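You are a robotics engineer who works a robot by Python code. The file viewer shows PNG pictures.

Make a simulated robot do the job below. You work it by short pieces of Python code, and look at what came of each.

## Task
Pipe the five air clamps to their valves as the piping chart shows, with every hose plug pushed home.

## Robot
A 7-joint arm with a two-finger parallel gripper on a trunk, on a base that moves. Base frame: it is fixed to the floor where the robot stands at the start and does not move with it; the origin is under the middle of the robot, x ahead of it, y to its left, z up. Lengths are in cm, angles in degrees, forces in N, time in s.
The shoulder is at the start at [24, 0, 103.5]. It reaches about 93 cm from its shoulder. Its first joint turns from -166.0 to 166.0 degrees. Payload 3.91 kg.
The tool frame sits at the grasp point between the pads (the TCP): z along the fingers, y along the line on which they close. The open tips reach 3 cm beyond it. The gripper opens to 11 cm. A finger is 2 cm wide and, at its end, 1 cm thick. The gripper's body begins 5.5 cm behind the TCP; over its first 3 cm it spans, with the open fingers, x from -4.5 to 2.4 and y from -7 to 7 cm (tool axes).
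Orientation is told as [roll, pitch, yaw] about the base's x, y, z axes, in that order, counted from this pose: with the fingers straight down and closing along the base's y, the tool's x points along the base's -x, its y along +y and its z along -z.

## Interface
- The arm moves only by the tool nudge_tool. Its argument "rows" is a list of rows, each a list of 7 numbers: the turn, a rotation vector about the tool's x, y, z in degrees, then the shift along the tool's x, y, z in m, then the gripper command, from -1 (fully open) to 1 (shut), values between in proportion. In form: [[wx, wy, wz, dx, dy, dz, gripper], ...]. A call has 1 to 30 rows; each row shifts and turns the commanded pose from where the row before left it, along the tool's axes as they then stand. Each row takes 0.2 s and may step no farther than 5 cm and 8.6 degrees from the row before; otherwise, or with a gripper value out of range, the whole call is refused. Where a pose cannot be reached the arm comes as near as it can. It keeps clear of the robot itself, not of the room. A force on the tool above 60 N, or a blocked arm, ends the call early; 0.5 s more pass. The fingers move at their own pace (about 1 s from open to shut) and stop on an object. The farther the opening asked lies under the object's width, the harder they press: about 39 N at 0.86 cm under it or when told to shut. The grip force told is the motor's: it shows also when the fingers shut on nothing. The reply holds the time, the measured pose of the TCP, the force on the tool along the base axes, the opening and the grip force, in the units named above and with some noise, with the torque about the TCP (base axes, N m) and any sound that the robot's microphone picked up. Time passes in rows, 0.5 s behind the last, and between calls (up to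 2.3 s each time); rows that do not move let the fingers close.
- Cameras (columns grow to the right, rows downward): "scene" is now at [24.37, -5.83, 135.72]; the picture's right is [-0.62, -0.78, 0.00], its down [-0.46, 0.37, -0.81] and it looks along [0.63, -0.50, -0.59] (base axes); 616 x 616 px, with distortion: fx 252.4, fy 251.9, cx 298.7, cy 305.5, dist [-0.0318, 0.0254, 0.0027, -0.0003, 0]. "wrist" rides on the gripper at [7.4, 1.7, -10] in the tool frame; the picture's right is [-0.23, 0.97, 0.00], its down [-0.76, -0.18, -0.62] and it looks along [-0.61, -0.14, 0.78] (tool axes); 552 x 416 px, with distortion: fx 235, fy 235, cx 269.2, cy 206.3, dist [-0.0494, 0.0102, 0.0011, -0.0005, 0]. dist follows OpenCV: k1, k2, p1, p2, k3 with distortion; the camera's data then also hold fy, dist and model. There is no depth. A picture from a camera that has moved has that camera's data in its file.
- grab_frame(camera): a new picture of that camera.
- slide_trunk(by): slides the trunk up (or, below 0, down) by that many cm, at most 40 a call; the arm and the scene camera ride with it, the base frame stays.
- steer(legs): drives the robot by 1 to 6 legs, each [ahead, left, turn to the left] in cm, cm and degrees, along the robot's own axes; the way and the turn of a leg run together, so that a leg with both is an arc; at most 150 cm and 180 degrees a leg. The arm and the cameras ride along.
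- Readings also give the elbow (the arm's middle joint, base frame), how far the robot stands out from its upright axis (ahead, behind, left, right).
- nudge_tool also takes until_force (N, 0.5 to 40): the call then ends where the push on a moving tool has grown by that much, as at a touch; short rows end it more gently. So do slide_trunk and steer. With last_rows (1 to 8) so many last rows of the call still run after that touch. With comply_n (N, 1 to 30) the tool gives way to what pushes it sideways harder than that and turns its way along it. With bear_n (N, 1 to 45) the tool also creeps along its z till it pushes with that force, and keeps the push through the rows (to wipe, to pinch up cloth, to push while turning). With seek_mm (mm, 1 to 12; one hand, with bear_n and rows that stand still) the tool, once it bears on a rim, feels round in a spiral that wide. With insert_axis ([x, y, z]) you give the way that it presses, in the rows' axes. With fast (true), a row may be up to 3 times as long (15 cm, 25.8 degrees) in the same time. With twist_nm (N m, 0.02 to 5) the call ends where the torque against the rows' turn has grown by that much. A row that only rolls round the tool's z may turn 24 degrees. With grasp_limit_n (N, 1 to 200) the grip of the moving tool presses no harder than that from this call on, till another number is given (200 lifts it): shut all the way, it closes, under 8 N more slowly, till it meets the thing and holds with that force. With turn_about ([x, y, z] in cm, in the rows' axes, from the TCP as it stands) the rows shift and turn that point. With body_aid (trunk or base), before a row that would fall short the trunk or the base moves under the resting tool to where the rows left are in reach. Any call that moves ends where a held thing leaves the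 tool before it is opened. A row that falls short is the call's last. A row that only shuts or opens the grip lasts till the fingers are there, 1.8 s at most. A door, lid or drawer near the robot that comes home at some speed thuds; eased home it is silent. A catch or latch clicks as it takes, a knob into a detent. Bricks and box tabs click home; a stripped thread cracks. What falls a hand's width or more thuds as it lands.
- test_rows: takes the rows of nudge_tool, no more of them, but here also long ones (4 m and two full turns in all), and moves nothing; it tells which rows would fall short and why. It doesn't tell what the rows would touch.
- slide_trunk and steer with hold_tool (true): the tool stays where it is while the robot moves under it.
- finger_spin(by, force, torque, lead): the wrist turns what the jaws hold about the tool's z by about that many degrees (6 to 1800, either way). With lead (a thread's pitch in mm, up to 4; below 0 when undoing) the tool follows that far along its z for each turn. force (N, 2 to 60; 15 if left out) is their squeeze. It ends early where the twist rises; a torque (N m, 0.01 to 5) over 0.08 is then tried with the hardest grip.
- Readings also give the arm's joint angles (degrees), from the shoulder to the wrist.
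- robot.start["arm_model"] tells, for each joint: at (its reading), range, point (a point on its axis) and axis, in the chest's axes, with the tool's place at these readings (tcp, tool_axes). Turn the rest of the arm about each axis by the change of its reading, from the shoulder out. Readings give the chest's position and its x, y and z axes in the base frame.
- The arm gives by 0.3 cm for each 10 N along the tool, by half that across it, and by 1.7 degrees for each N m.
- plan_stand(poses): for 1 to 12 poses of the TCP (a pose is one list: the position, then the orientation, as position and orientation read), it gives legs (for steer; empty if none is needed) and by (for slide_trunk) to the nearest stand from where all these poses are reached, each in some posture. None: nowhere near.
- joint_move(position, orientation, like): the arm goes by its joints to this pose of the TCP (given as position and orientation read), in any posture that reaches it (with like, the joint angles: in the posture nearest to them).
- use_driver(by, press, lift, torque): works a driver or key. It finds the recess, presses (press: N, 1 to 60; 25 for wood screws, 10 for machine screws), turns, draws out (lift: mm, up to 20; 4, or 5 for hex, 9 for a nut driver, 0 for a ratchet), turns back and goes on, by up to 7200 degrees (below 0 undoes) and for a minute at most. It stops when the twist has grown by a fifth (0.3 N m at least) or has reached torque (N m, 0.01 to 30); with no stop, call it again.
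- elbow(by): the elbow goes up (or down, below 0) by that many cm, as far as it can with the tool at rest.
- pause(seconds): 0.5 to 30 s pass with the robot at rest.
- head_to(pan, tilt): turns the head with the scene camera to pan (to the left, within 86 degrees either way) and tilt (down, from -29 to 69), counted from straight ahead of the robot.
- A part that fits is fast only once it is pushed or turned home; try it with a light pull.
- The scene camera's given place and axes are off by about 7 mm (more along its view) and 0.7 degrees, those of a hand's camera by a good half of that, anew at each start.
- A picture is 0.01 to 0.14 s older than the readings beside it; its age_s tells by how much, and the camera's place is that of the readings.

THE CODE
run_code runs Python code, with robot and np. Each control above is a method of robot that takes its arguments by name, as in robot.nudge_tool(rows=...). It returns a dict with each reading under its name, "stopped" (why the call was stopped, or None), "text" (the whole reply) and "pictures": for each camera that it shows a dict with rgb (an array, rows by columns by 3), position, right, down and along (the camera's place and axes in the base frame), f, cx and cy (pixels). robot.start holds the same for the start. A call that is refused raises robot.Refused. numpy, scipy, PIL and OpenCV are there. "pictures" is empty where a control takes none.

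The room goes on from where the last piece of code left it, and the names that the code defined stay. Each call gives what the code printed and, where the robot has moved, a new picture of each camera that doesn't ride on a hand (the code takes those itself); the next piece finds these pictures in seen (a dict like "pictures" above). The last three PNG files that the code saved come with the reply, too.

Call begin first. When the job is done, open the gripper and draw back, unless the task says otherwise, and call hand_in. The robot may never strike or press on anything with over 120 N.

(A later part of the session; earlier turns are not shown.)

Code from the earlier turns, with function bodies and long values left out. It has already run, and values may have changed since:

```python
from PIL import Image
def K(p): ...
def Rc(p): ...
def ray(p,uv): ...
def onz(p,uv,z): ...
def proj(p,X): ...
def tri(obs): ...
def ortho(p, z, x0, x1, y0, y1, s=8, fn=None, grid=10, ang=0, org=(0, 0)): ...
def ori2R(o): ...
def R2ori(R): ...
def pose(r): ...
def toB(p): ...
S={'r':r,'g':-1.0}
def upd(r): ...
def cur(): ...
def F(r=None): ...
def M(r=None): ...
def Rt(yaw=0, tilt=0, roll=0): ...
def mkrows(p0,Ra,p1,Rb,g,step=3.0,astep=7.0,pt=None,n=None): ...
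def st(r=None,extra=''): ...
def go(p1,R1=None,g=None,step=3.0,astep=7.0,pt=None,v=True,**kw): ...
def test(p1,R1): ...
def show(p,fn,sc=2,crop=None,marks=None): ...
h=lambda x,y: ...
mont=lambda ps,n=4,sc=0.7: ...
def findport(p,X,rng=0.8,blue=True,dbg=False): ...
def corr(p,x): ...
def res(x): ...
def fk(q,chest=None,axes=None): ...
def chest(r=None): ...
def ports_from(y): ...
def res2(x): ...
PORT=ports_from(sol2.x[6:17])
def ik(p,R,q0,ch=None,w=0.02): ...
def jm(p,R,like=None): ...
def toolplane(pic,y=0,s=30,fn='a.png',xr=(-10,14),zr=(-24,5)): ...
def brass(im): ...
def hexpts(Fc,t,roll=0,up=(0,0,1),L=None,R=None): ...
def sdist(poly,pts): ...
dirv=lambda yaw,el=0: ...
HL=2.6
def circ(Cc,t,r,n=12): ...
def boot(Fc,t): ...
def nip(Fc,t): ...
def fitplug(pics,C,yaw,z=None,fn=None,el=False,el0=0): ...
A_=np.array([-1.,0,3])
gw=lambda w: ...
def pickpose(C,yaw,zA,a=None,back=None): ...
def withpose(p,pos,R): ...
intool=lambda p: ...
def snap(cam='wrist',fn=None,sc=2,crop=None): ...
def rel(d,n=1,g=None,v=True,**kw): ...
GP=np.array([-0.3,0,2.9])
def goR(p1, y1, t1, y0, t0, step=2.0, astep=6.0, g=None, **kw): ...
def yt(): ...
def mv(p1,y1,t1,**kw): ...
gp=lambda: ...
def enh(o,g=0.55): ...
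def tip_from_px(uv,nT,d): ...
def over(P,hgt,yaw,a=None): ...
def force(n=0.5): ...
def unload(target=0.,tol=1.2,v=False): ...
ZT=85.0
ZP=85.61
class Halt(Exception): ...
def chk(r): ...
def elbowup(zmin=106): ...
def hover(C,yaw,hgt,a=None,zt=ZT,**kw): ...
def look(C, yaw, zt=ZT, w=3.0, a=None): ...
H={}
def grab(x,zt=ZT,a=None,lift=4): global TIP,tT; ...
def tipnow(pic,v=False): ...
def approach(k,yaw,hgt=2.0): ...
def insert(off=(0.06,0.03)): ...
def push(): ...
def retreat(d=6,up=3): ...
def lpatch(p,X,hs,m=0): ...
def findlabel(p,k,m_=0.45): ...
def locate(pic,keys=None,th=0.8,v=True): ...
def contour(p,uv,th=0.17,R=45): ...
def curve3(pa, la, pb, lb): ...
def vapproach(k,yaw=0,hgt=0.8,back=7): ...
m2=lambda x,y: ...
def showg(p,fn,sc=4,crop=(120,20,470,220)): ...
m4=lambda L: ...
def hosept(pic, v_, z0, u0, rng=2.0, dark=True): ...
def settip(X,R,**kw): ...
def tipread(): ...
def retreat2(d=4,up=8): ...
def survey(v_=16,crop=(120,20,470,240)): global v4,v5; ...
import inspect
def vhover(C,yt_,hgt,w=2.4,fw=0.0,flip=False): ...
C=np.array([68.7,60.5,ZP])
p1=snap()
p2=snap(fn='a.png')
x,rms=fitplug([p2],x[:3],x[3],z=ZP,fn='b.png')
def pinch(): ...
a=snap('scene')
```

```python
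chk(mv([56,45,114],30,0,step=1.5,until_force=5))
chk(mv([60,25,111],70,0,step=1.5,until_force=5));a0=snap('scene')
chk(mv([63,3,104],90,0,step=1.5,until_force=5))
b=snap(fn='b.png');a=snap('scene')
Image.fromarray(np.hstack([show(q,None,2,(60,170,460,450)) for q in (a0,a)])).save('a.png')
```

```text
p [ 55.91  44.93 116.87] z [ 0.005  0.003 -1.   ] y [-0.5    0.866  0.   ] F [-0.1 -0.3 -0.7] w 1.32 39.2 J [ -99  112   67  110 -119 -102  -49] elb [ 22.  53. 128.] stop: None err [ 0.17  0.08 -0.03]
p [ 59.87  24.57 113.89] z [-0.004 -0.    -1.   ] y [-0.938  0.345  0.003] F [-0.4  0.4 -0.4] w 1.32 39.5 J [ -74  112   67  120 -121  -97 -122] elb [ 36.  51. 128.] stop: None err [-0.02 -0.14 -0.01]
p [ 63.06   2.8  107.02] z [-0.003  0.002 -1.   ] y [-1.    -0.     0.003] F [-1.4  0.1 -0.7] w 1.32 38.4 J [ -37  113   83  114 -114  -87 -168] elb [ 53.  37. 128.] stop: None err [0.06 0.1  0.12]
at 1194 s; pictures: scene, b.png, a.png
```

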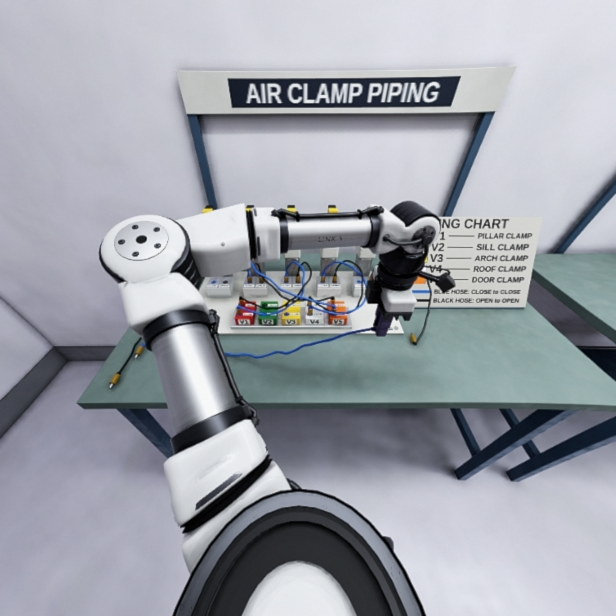

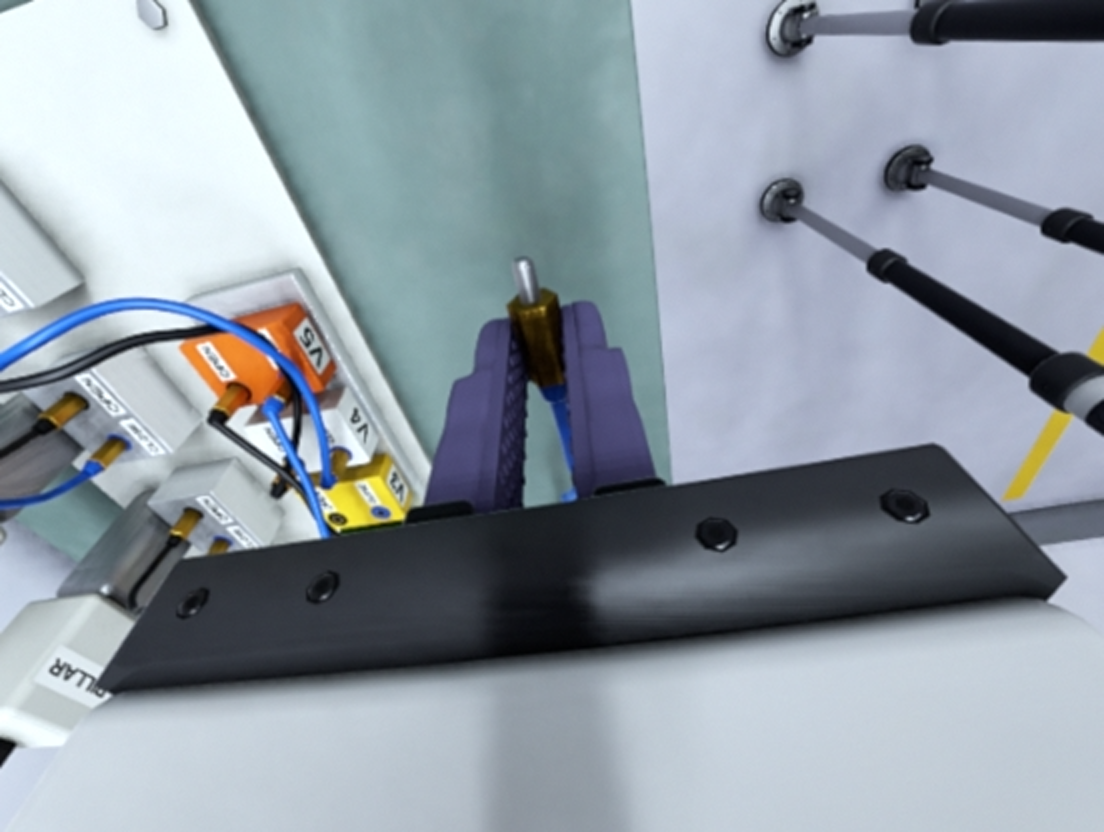

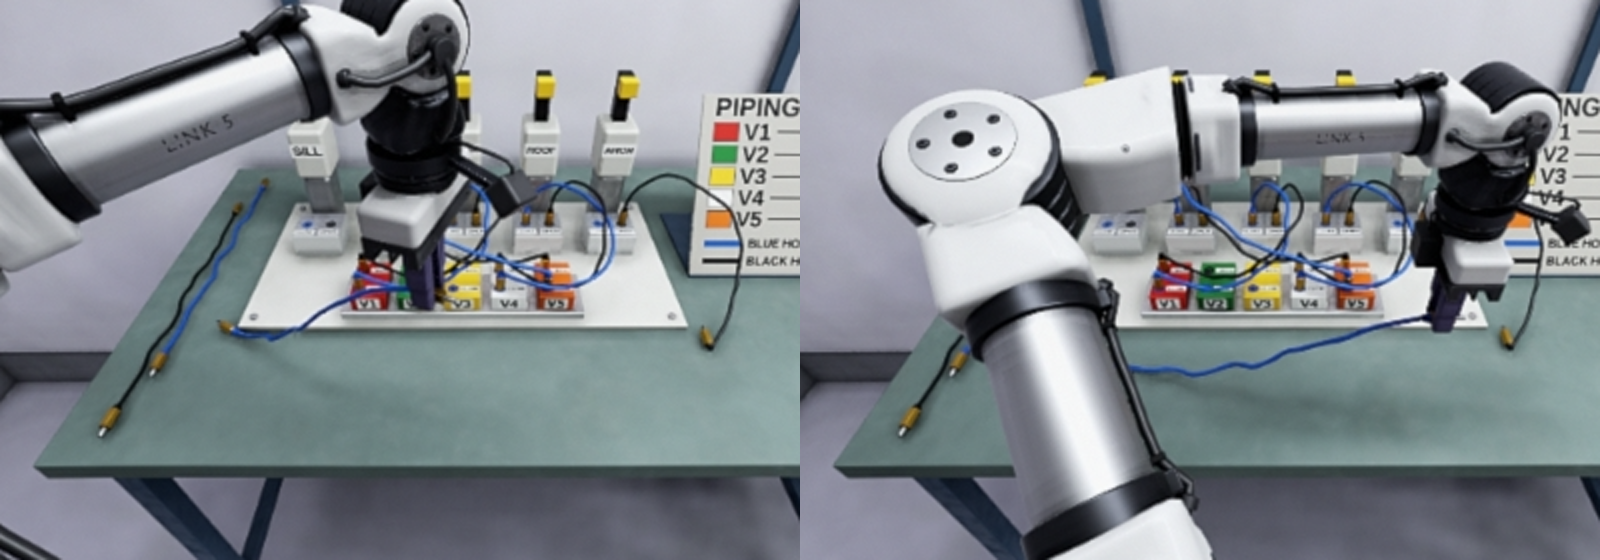

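```python
for q in [(780,200),(908,168),(790,30)]: print(onz(b,h(*q),0))
def laydown(X,yaw):
    z=H['pz']-2.9
    chk(mv([X[0],X[1],z+1.0],yaw,0,step=1.5,until_force=5))
    r=rel([0,0,-1.4],14,until_force=2.5,v=False);print('down',cur()[0][2]-3,r['stopped'] is not None)
    rel([0,0,0],1,g=gw(2.4),v=False);chk(rel([0,0,6],5,until_force=5,v=False))
laydown([65,2],75)
b=snap(fn='b.png');a=snap('scene');show(a,'a.png',2)
```

```text
[12.128 37.574  0.   ]
[-17.021  36.534   0.   ]
[12.157  4.356  0.   ]
p [65.08  1.78 88.82] z [-0.001 -0.003 -1.   ] y [-0.967  0.255  0.   ] F [-0.2 -0.   0.8] w 1.32 39.1 J [ -31  100  103  114  -94  -74 -156] elb [ 56.  35. 119.] stop: None err [ 0.16  0.06 -0.3 ]
down 85.12 True
at 1208 s; pictures: scene, b.png, a.png
```

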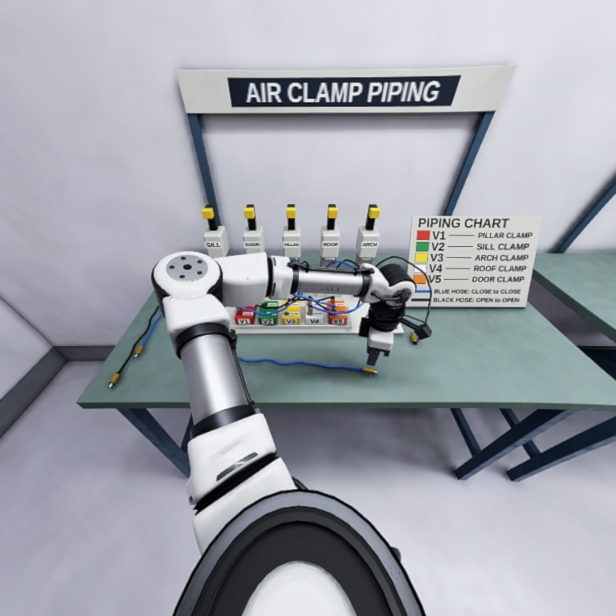

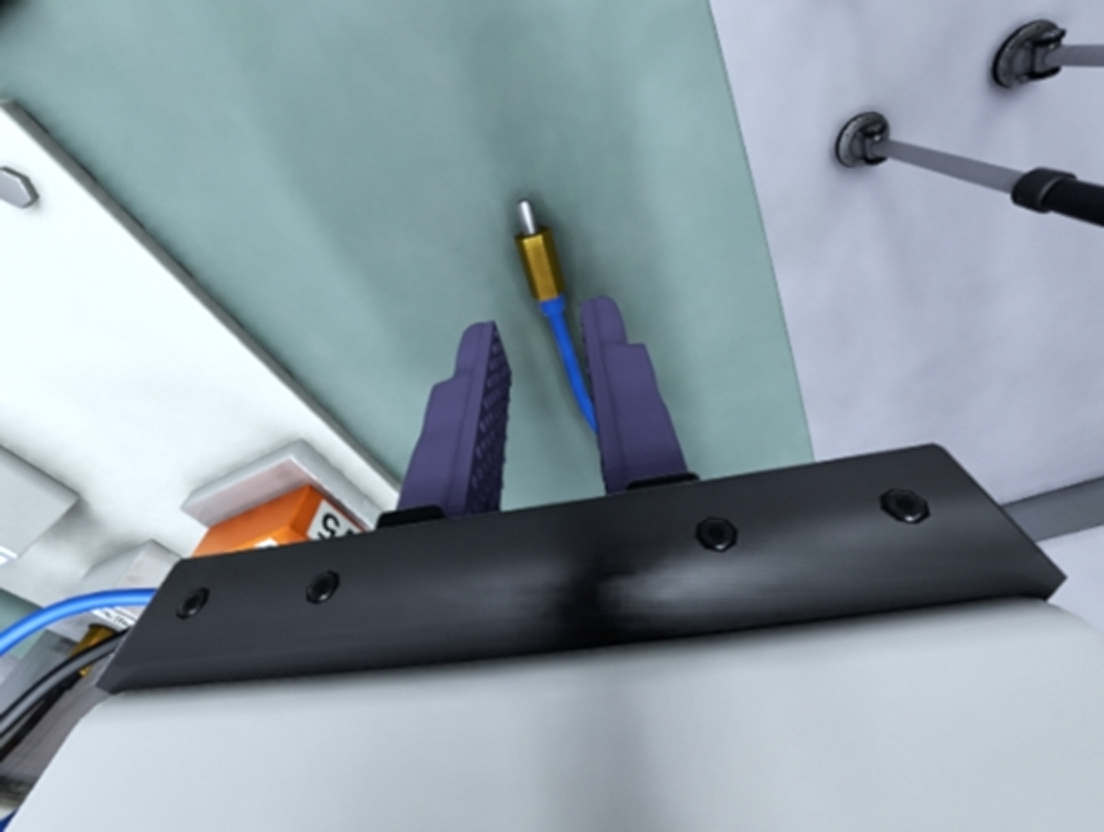

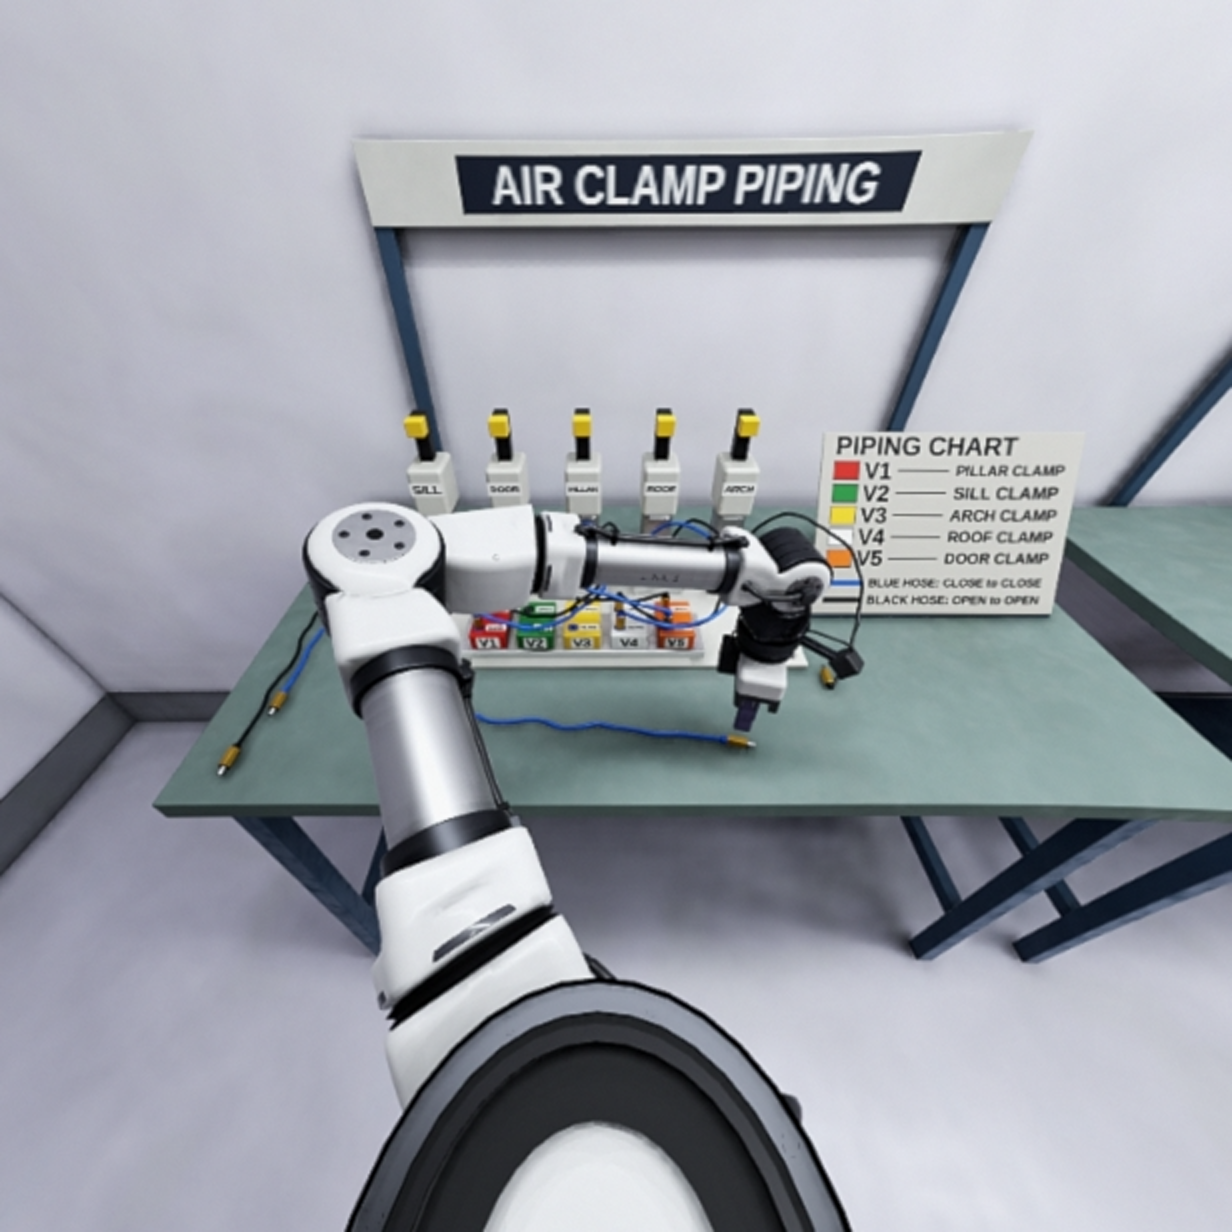

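```python
ANG,BACK=35,1.65
x,rms=fitplug([b],np.array([65,2,ZP]),255,z=ZP);print(x,rms)
x=look(x[:3],x[3],w=2.4);grab(x)
```

```text
[ 64.923   1.532  85.61  257.009   0.753   0.173   0.   ] 0.17
p [65.38  3.88 94.41] z [-0.179 -0.8   -0.572] y [-0.975  0.221 -0.003] F [ 0.5  0.1 -0.8] w 2.45 0.0 J [ -57   71   88  113 -117  -64 -124] elb [ 45.  47. 102.] stop: None err [-0.04  0.17 -0.13]
fit1 [ 64.908   1.593  85.61  257.158  -0.356  -0.03   -0.   ] 0.16
p [65.49  3.8  90.01] z [-0.193 -0.797 -0.572] y [-0.973  0.232  0.005] F [ 0.  -0.2  0.6] w 2.45 0.0 J [ -56   84  102  111 -132  -50 -110] elb [ 47.  48. 108.] stop: None err [ 0.08  0.03 -0.03]
fit2 [ 64.928   1.539  85.61  257.362   1.007   0.033  -0.   ] 0.24
touch A [65.02   1.726 84.977] True
in tool [0.4   0.006 3.931] [0.575 0.016 0.818] roll -1.0 0.22
p [65.45  3.58 91.53] z [-0.17  -0.801 -0.574] y [-0.977  0.212 -0.007] F [-0.  -0.5  0. ] w 1.32 39.2 J [ -56   86  101  113 -133  -48 -111] elb [ 47.  48. 109.] stop: None
at 1218 s; pictures: scene, b.png
```

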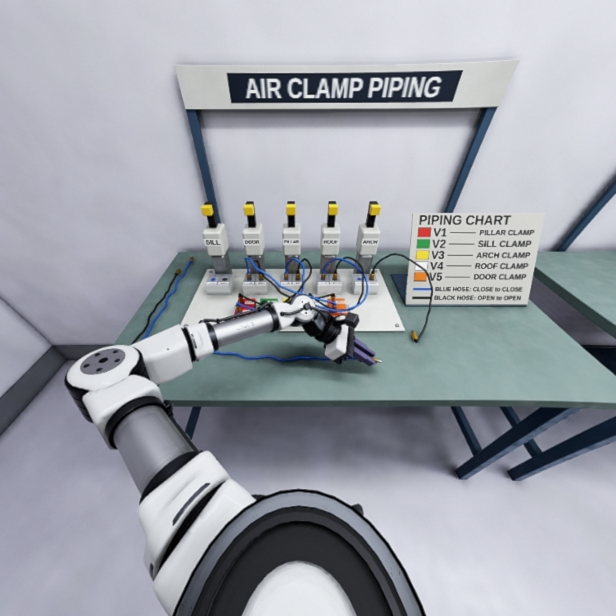

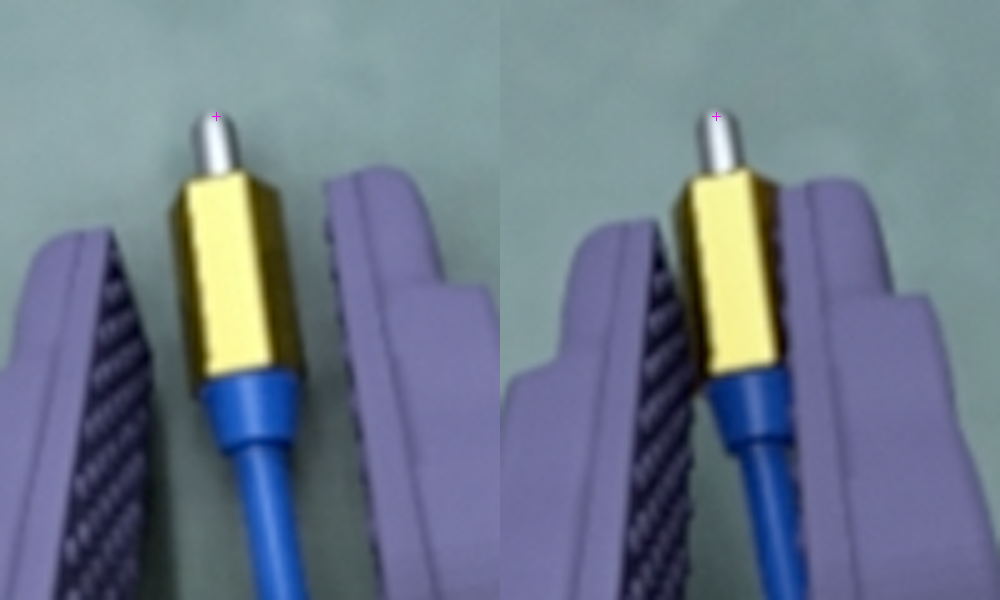

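```python
chk(mv([63,-4,102],65,-30,step=1.5,until_force=6))
chk(mv([60,-27,109],30,0,step=1.5,until_force=6));a0=snap('scene')
chk(mv([72,-10,109],10,25,step=1.5,until_force=6))
chk(mv([87,-3,108],0,35,step=1.5,until_force=6))
b=snap(fn='b.png');a=snap('scene')
Image.fromarray(np.hstack([show(q,None,2,(160,170,560,450)) for q in (a0,a)])).save('a.png')
```

```text
p [ 63.51  -3.12 104.67] z [-0.217 -0.447 -0.868] y [-0.904  0.427  0.006] F [ 0.   0.7 -0.6] w 1.32 39.3 J [ -39  108   87  110 -130  -67 -130] elb [ 53.  39. 123.] stop: None err [ 0.01 -0.2   0.01]
p [ 59.95 -26.94 111.77] z [-0.    -0.006 -1.   ] y [-0.505  0.863 -0.005] F [-0.3  0.1 -0.1] w 1.32 38.4 J [  15  113   89   72 -112  -98 -118] elb [ 55.   8. 126.] stop: None err [ 0.21  0.21 -0.13]
p [ 70.44 -10.33 111.87] z [ 0.421  0.074 -0.904] y [-0.171  0.985  0.002] F [-0.6 -0.9 -0.6] w 1.32 38.7 J [-12 113  83  98 -88 -96 -95] elb [ 57.  24. 127.] stop: None err [-0.08 -0.07  0.37]
p [ 85.11  -2.96 110.05] z [ 0.571  0.009 -0.821] y [-0.007  1.     0.006] F [ 0.1 -0.   0.2] w 1.32 39.5 J [-21 106  85  88 -73 -83 -70] elb [ 57.  29. 123.] stop: None err [ 0.02  0.04 -0.15]
at 1251 s; pictures: scene, b.png, a.png
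```

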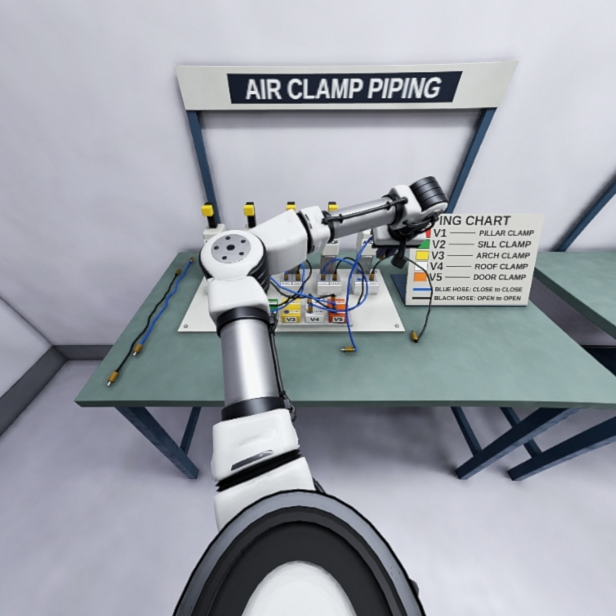

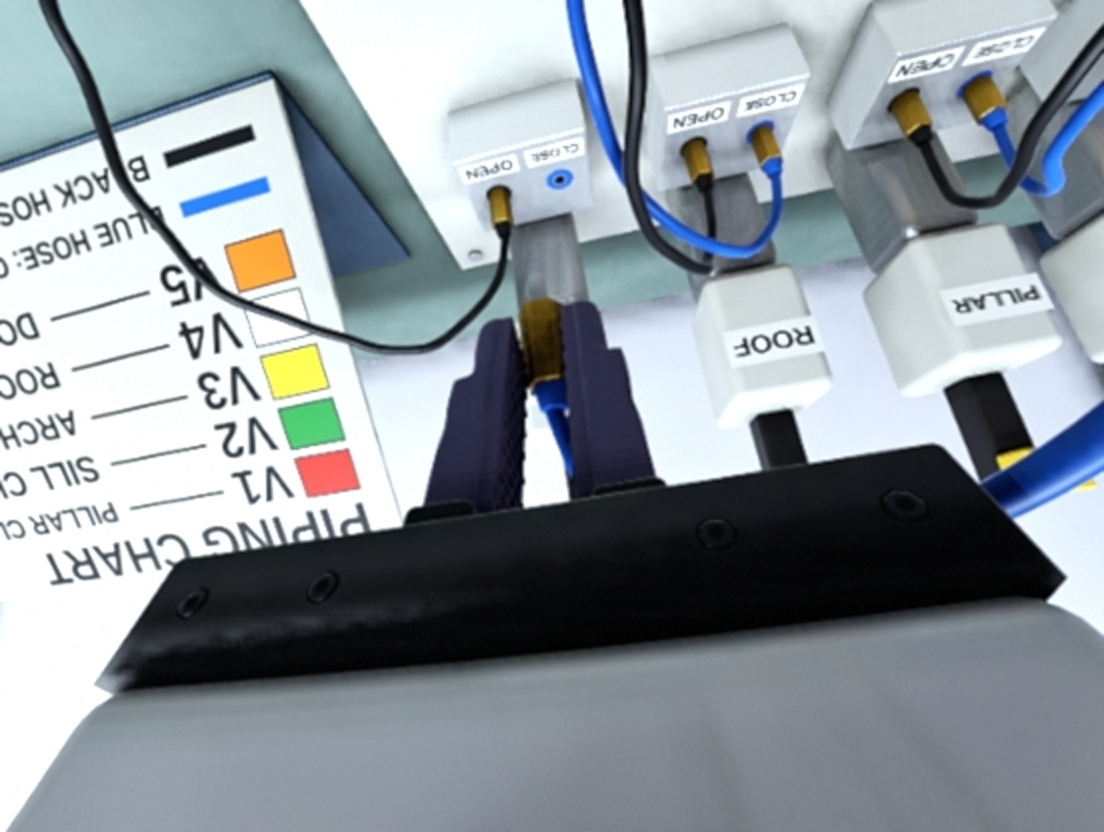

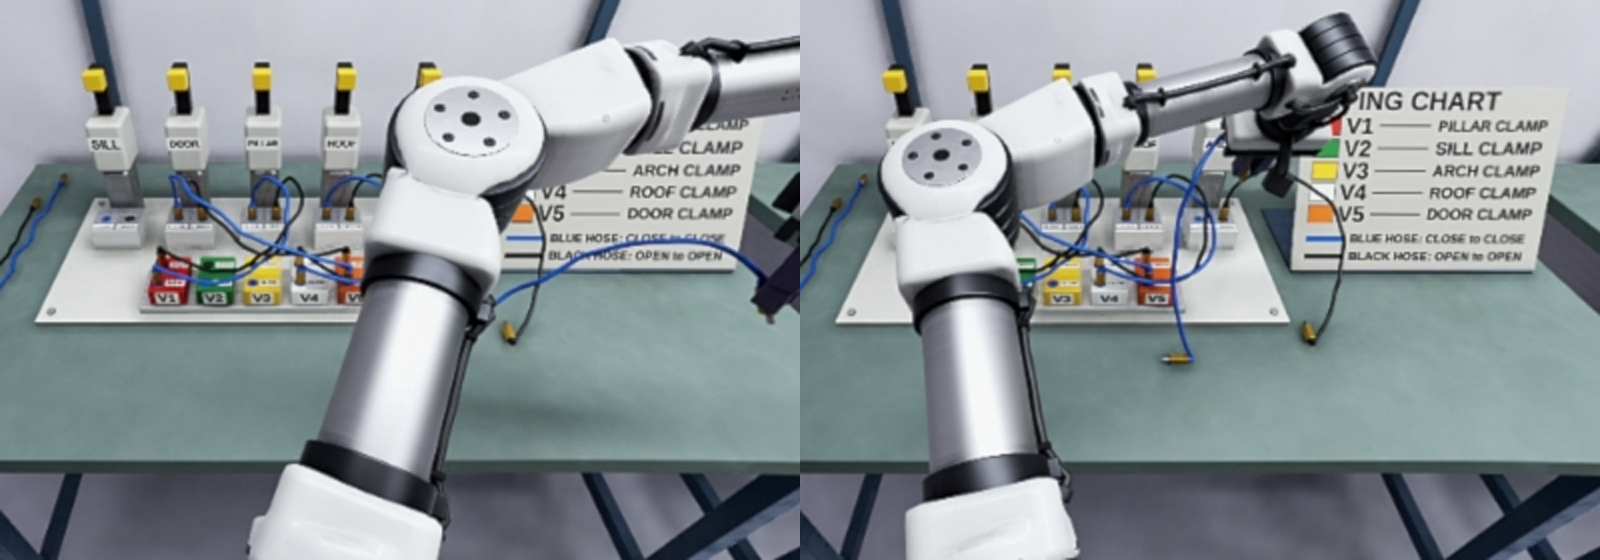

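```python
approach('C5b',0);st()
```

```text
p [94.87 -1.54 99.56] z [ 0.574 -0.009 -0.819] y [ 0.007  1.    -0.006] F [0.2 0.5 0.3] w 1.32 39.3 J [-15  96  92  70 -66 -70 -60] elb [ 59.  26. 116.] stop: None err [-0.04  0.03  0.15]
locate C5b:0.93 LC4b:0.89 LC4k:0.93 LC5k:0.98 d [ 0.07 -0.03 -0.05] [ 0.03  0.01 -0.01] maxres 0.1
tip [0.076 0.07  1.952]
p [96.88 -1.48 97.4 ] z [ 0.581  0.001 -0.814] y [0.001 1.    0.001] F [-0.8  0.4 -0.3] w 1.32 38.8 J [-12  93  93  64 -65 -68 -58] elb [ 60.  24. 114.] stop: None
at 1259 s; pictures: scene, b.png, a.png
```

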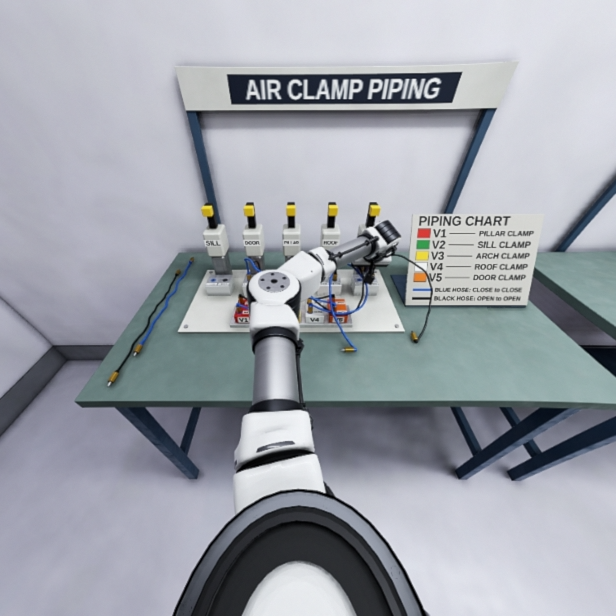

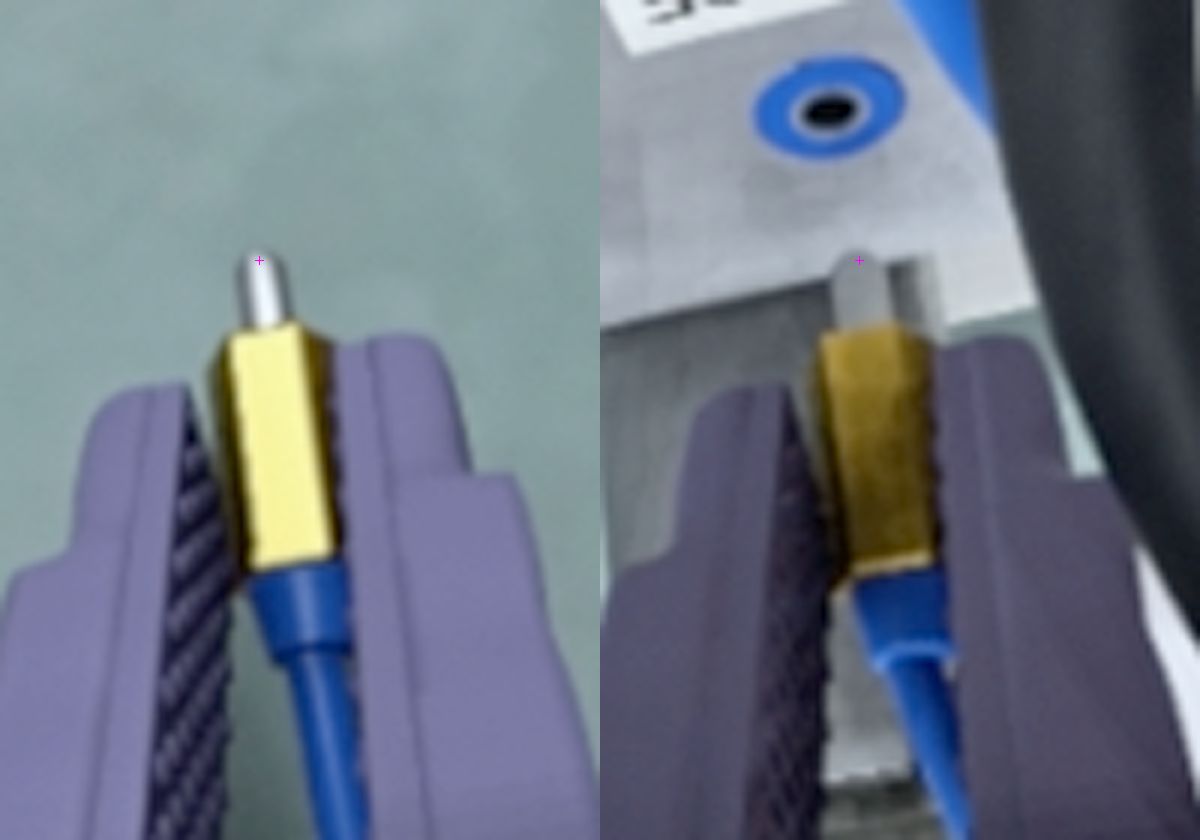

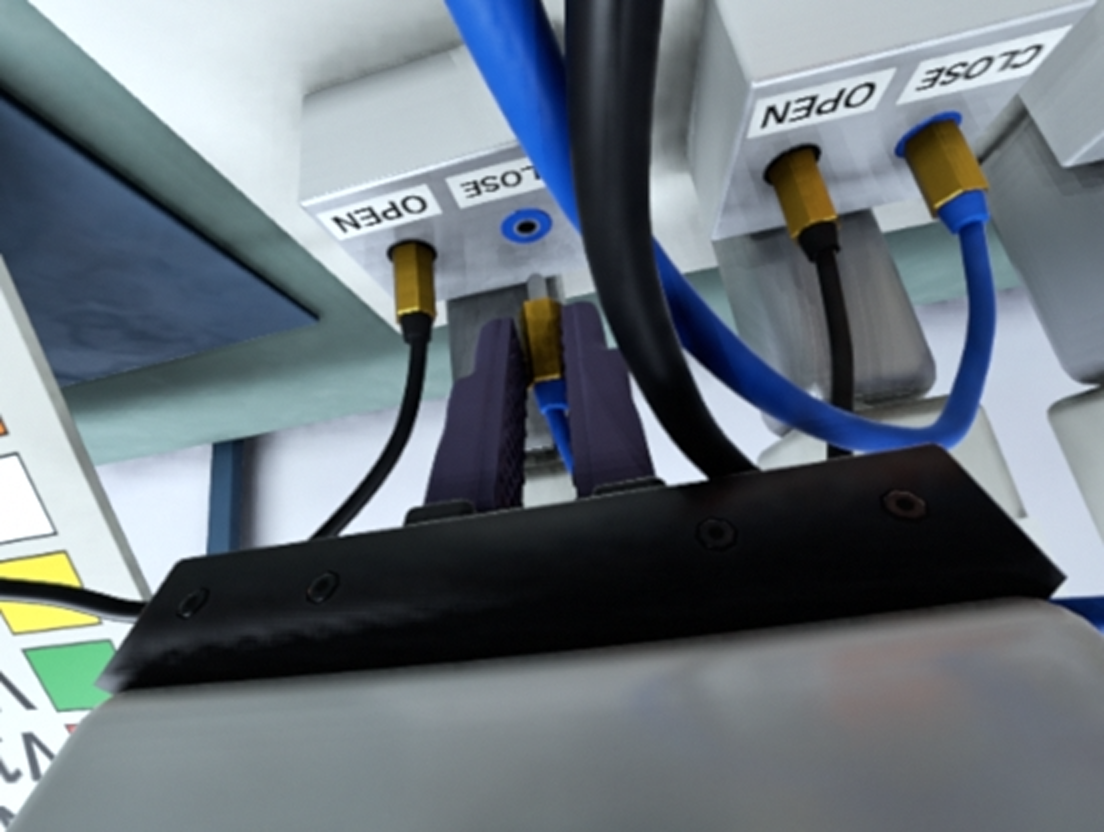

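```python
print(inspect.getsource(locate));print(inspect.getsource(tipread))
P=PORT['C5b'];e=H['e']-np.array([.08,.03,0])
chk(rel([-e[0],-e[1],0.5-e[2]],3,v=False,until_force=5))
b=snap(fn='a.png');print(tipnow(b,True)-P,tipread()-P)
```

```text
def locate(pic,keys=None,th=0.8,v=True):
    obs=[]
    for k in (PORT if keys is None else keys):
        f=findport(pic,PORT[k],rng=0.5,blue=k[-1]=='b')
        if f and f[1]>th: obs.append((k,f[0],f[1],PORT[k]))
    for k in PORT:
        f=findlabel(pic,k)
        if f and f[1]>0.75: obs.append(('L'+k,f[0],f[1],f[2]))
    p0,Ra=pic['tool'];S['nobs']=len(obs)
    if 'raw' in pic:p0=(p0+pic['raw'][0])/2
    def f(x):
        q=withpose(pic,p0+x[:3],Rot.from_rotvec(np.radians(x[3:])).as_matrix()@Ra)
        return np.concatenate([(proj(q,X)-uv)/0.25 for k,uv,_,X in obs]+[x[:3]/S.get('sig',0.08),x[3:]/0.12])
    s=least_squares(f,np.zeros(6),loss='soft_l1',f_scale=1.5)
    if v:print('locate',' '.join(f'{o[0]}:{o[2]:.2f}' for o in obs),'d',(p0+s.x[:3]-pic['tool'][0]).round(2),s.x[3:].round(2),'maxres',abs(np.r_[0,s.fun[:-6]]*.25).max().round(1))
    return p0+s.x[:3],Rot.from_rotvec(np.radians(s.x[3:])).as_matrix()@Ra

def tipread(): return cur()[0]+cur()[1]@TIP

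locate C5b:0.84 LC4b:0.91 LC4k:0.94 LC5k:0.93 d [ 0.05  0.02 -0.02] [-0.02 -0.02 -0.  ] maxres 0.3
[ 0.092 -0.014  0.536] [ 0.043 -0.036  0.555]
at 1260 s; pictures: scene, a.png
```

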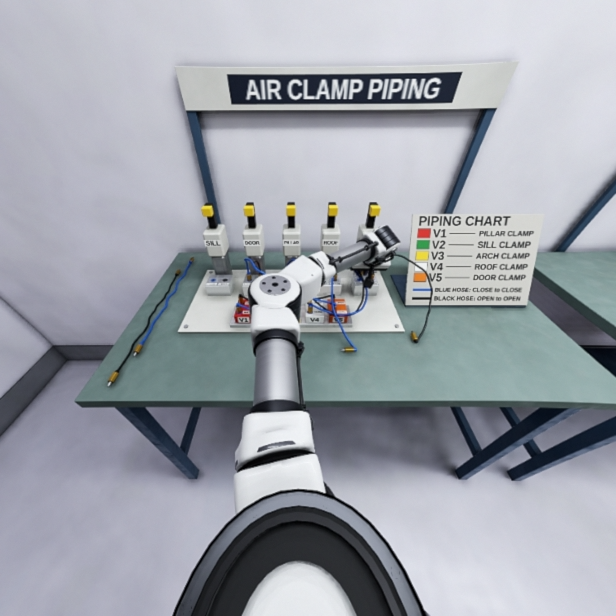

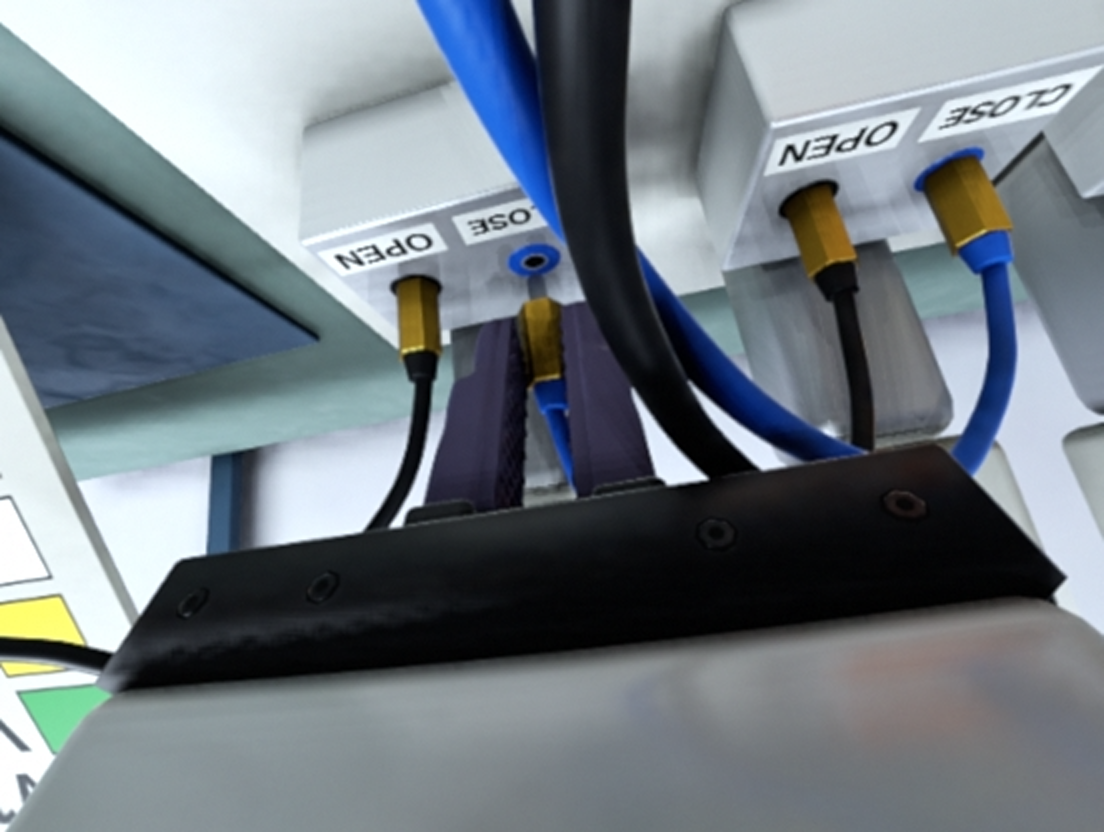

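```python
insert(off=(0.08,0.03));retreat2()
a=snap('scene');show(a,'c.png',3,(280,170,580,430))
```

```text
at mouth [-0.005 -0.064  0.446]
at mouth [-0.014  0.026  0.452]
first touch [ 0.068  0.026 -0.647] [ 1.614 -0.874 -1.8  ]
  push [0.5 0.4 6.6] -0.77
  push [ 0.7  1.  11.4] -0.96
HEARD snap
  push [ 1.6  0.5 10.5] -1.3
  push [-0.   1.2 14.7] -1.34
pushed [ 0.094  0.025 -1.28 ]
pull [ 1.335  0.132 -3.   ] [ 0.084  0.03  -1.277]
p [ 91.62  -1.7  105.74] z [ 0.581  0.003 -0.814] y [0.    1.    0.004] F [-0.1 -0.2 -0.6] w 2.82 0.3 J [-18  98  86  77 -66 -78 -62] elb [ 59.  27. 118.] stop: None
at 1283 s; pictures: scene, b.png, a.png, c.png
```

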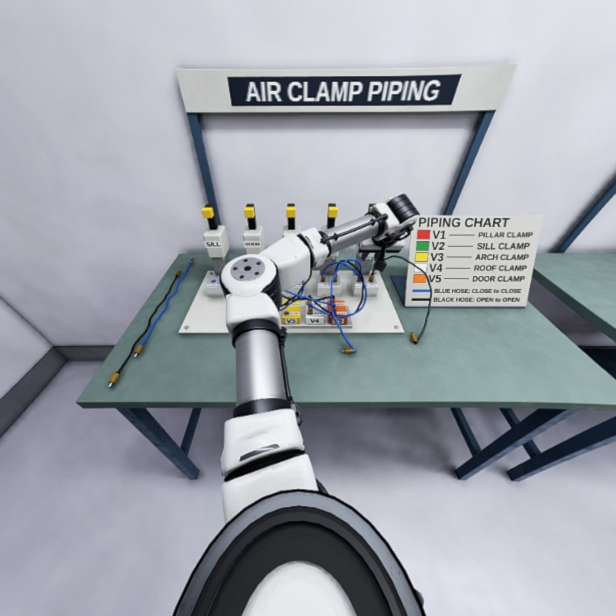

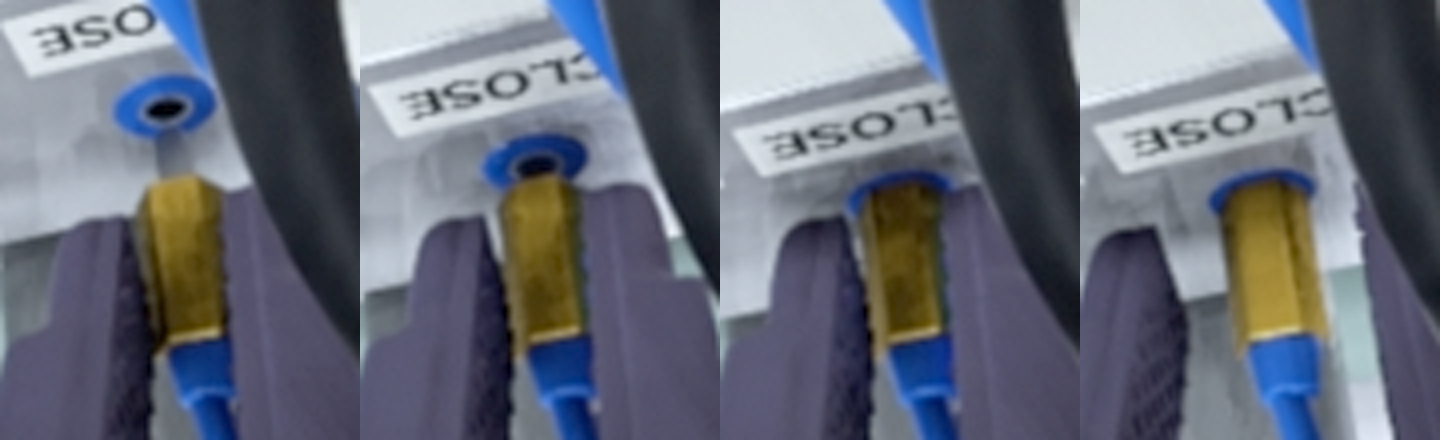

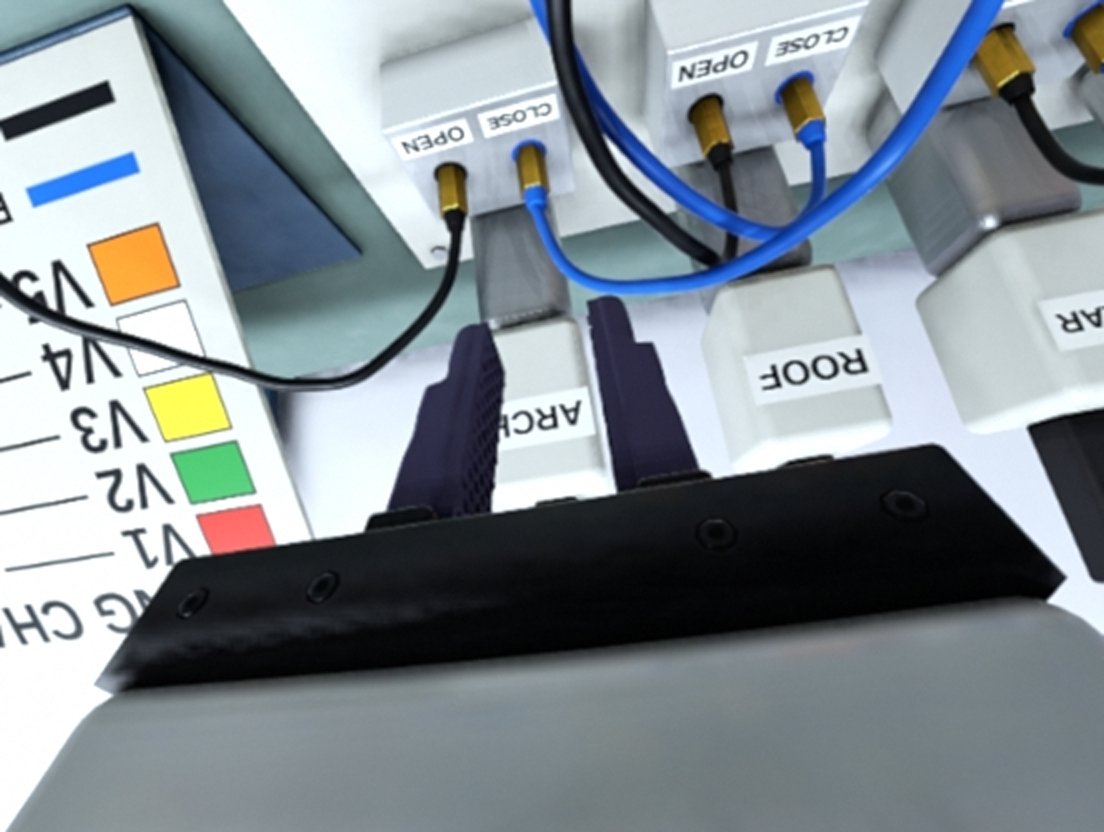

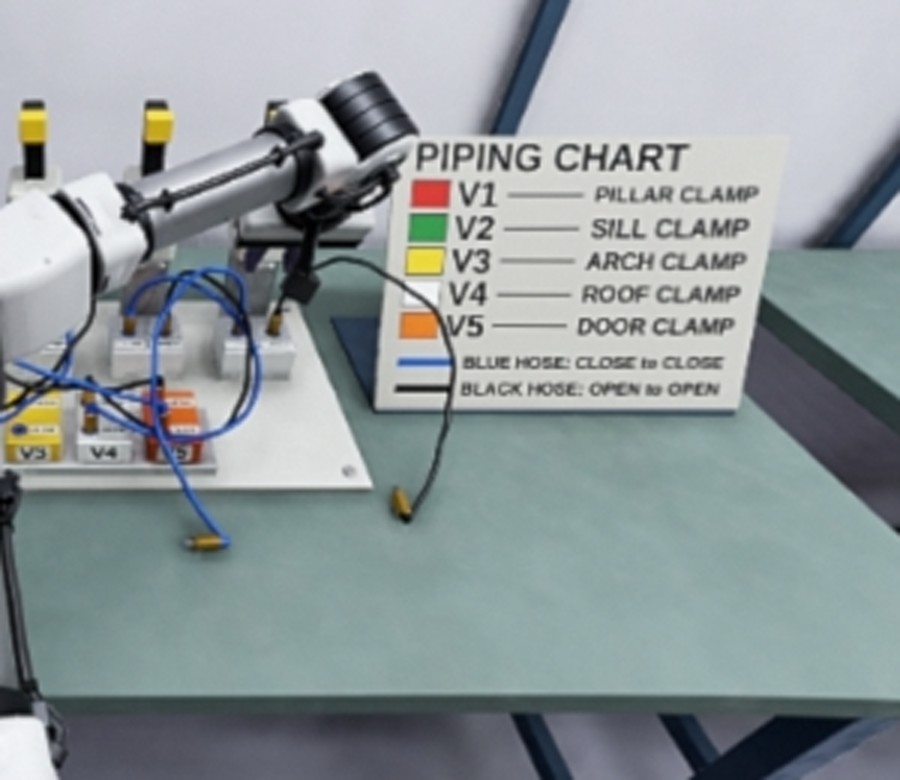

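```python
chk(mv([82,2,113],0,20,until_force=6))
survey(24)
chk(mv([70,20,110],0,10,until_force=6));chk(mv([72,-8,108],0,0,until_force=6))
b=snap();o=ortho(b,85.6,58,90,-28,16,20,'c.png',grid=5)
```

```text
p [ 80.79   2.07 115.79] z [ 0.337 -0.001 -0.941] y [0.002 1.    0.   ] F [-0.4 -0.4 -0.5] w 2.82 0.1 J [-25 106  74  86 -87 -98 -62] elb [ 56.  32. 124.] stop: None err [0.07 0.07 0.17]
p [ 75.49  23.96 114.84] z [ 0.004 -0.005 -1.   ] y [-0.003  1.    -0.005] F [ 0.2 -0.2 -0.2] w 11.0 0.1 J [ -51  106   72   89 -107 -107  -43] elb [ 48.  45. 123.] stop: None err [-0.21 -0.04 -0.06]
p [ 83.84  24.02 113.8 ] z [-0.003  0.005 -1.   ] y [0.004 1.    0.005] F [0.3 0.3 0.8] w 11.0 0.1 J [ -39  107   79   67 -102 -107  -31] elb [ 53.  39. 124.] stop: None err [ 0.14  0.02 -0.1 ]
p [ 71.91  23.94 112.79] z [ 0.257 -0.002 -0.966] y [-0.006  1.    -0.003] F [ 0.3  0.7 -0.5] w 11.0 0.1 J [-62 104  69 110 -99 -95 -51] elb [ 43.  50. 122.] stop: None err [-0.05 -0.06  0.07]
p [ 69.89  24.09 102.86] z [ 0.645  0.001 -0.764] y [0.001 1.    0.003] F [ 0.3 -0.4 -0.1] w 11.0 0.0 J [-75  93  80 136 -63 -76 -65] elb [ 37.  54. 115.] stop: None err [-0.01  0.09 -0.17]
p [ 69.17  19.89 112.84] z [ 0.175 -0.002 -0.985] y [ 0.     1.    -0.002] F [ 0.2 -0.3 -0.5] w 11.0 0.0 J [ -59  106   68  111 -105  -98  -57] elb [ 45.  47. 124.] stop: None err [-0.03 -0.11  0.04]
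p [ 71.67  -8.01 110.81] z [ 0.  0. -1.] y [-0.002  1.     0.   ] F [-0.5 -0.7  0.4] w 11.0 0.0 J [ -14  109   83   83 -108  -99  -72] elb [ 58.  25. 125.] stop: None err [-0.03 -0.01 -0.09]
at 1314 s; pictures: scene, a.png, b.png, c.png
```

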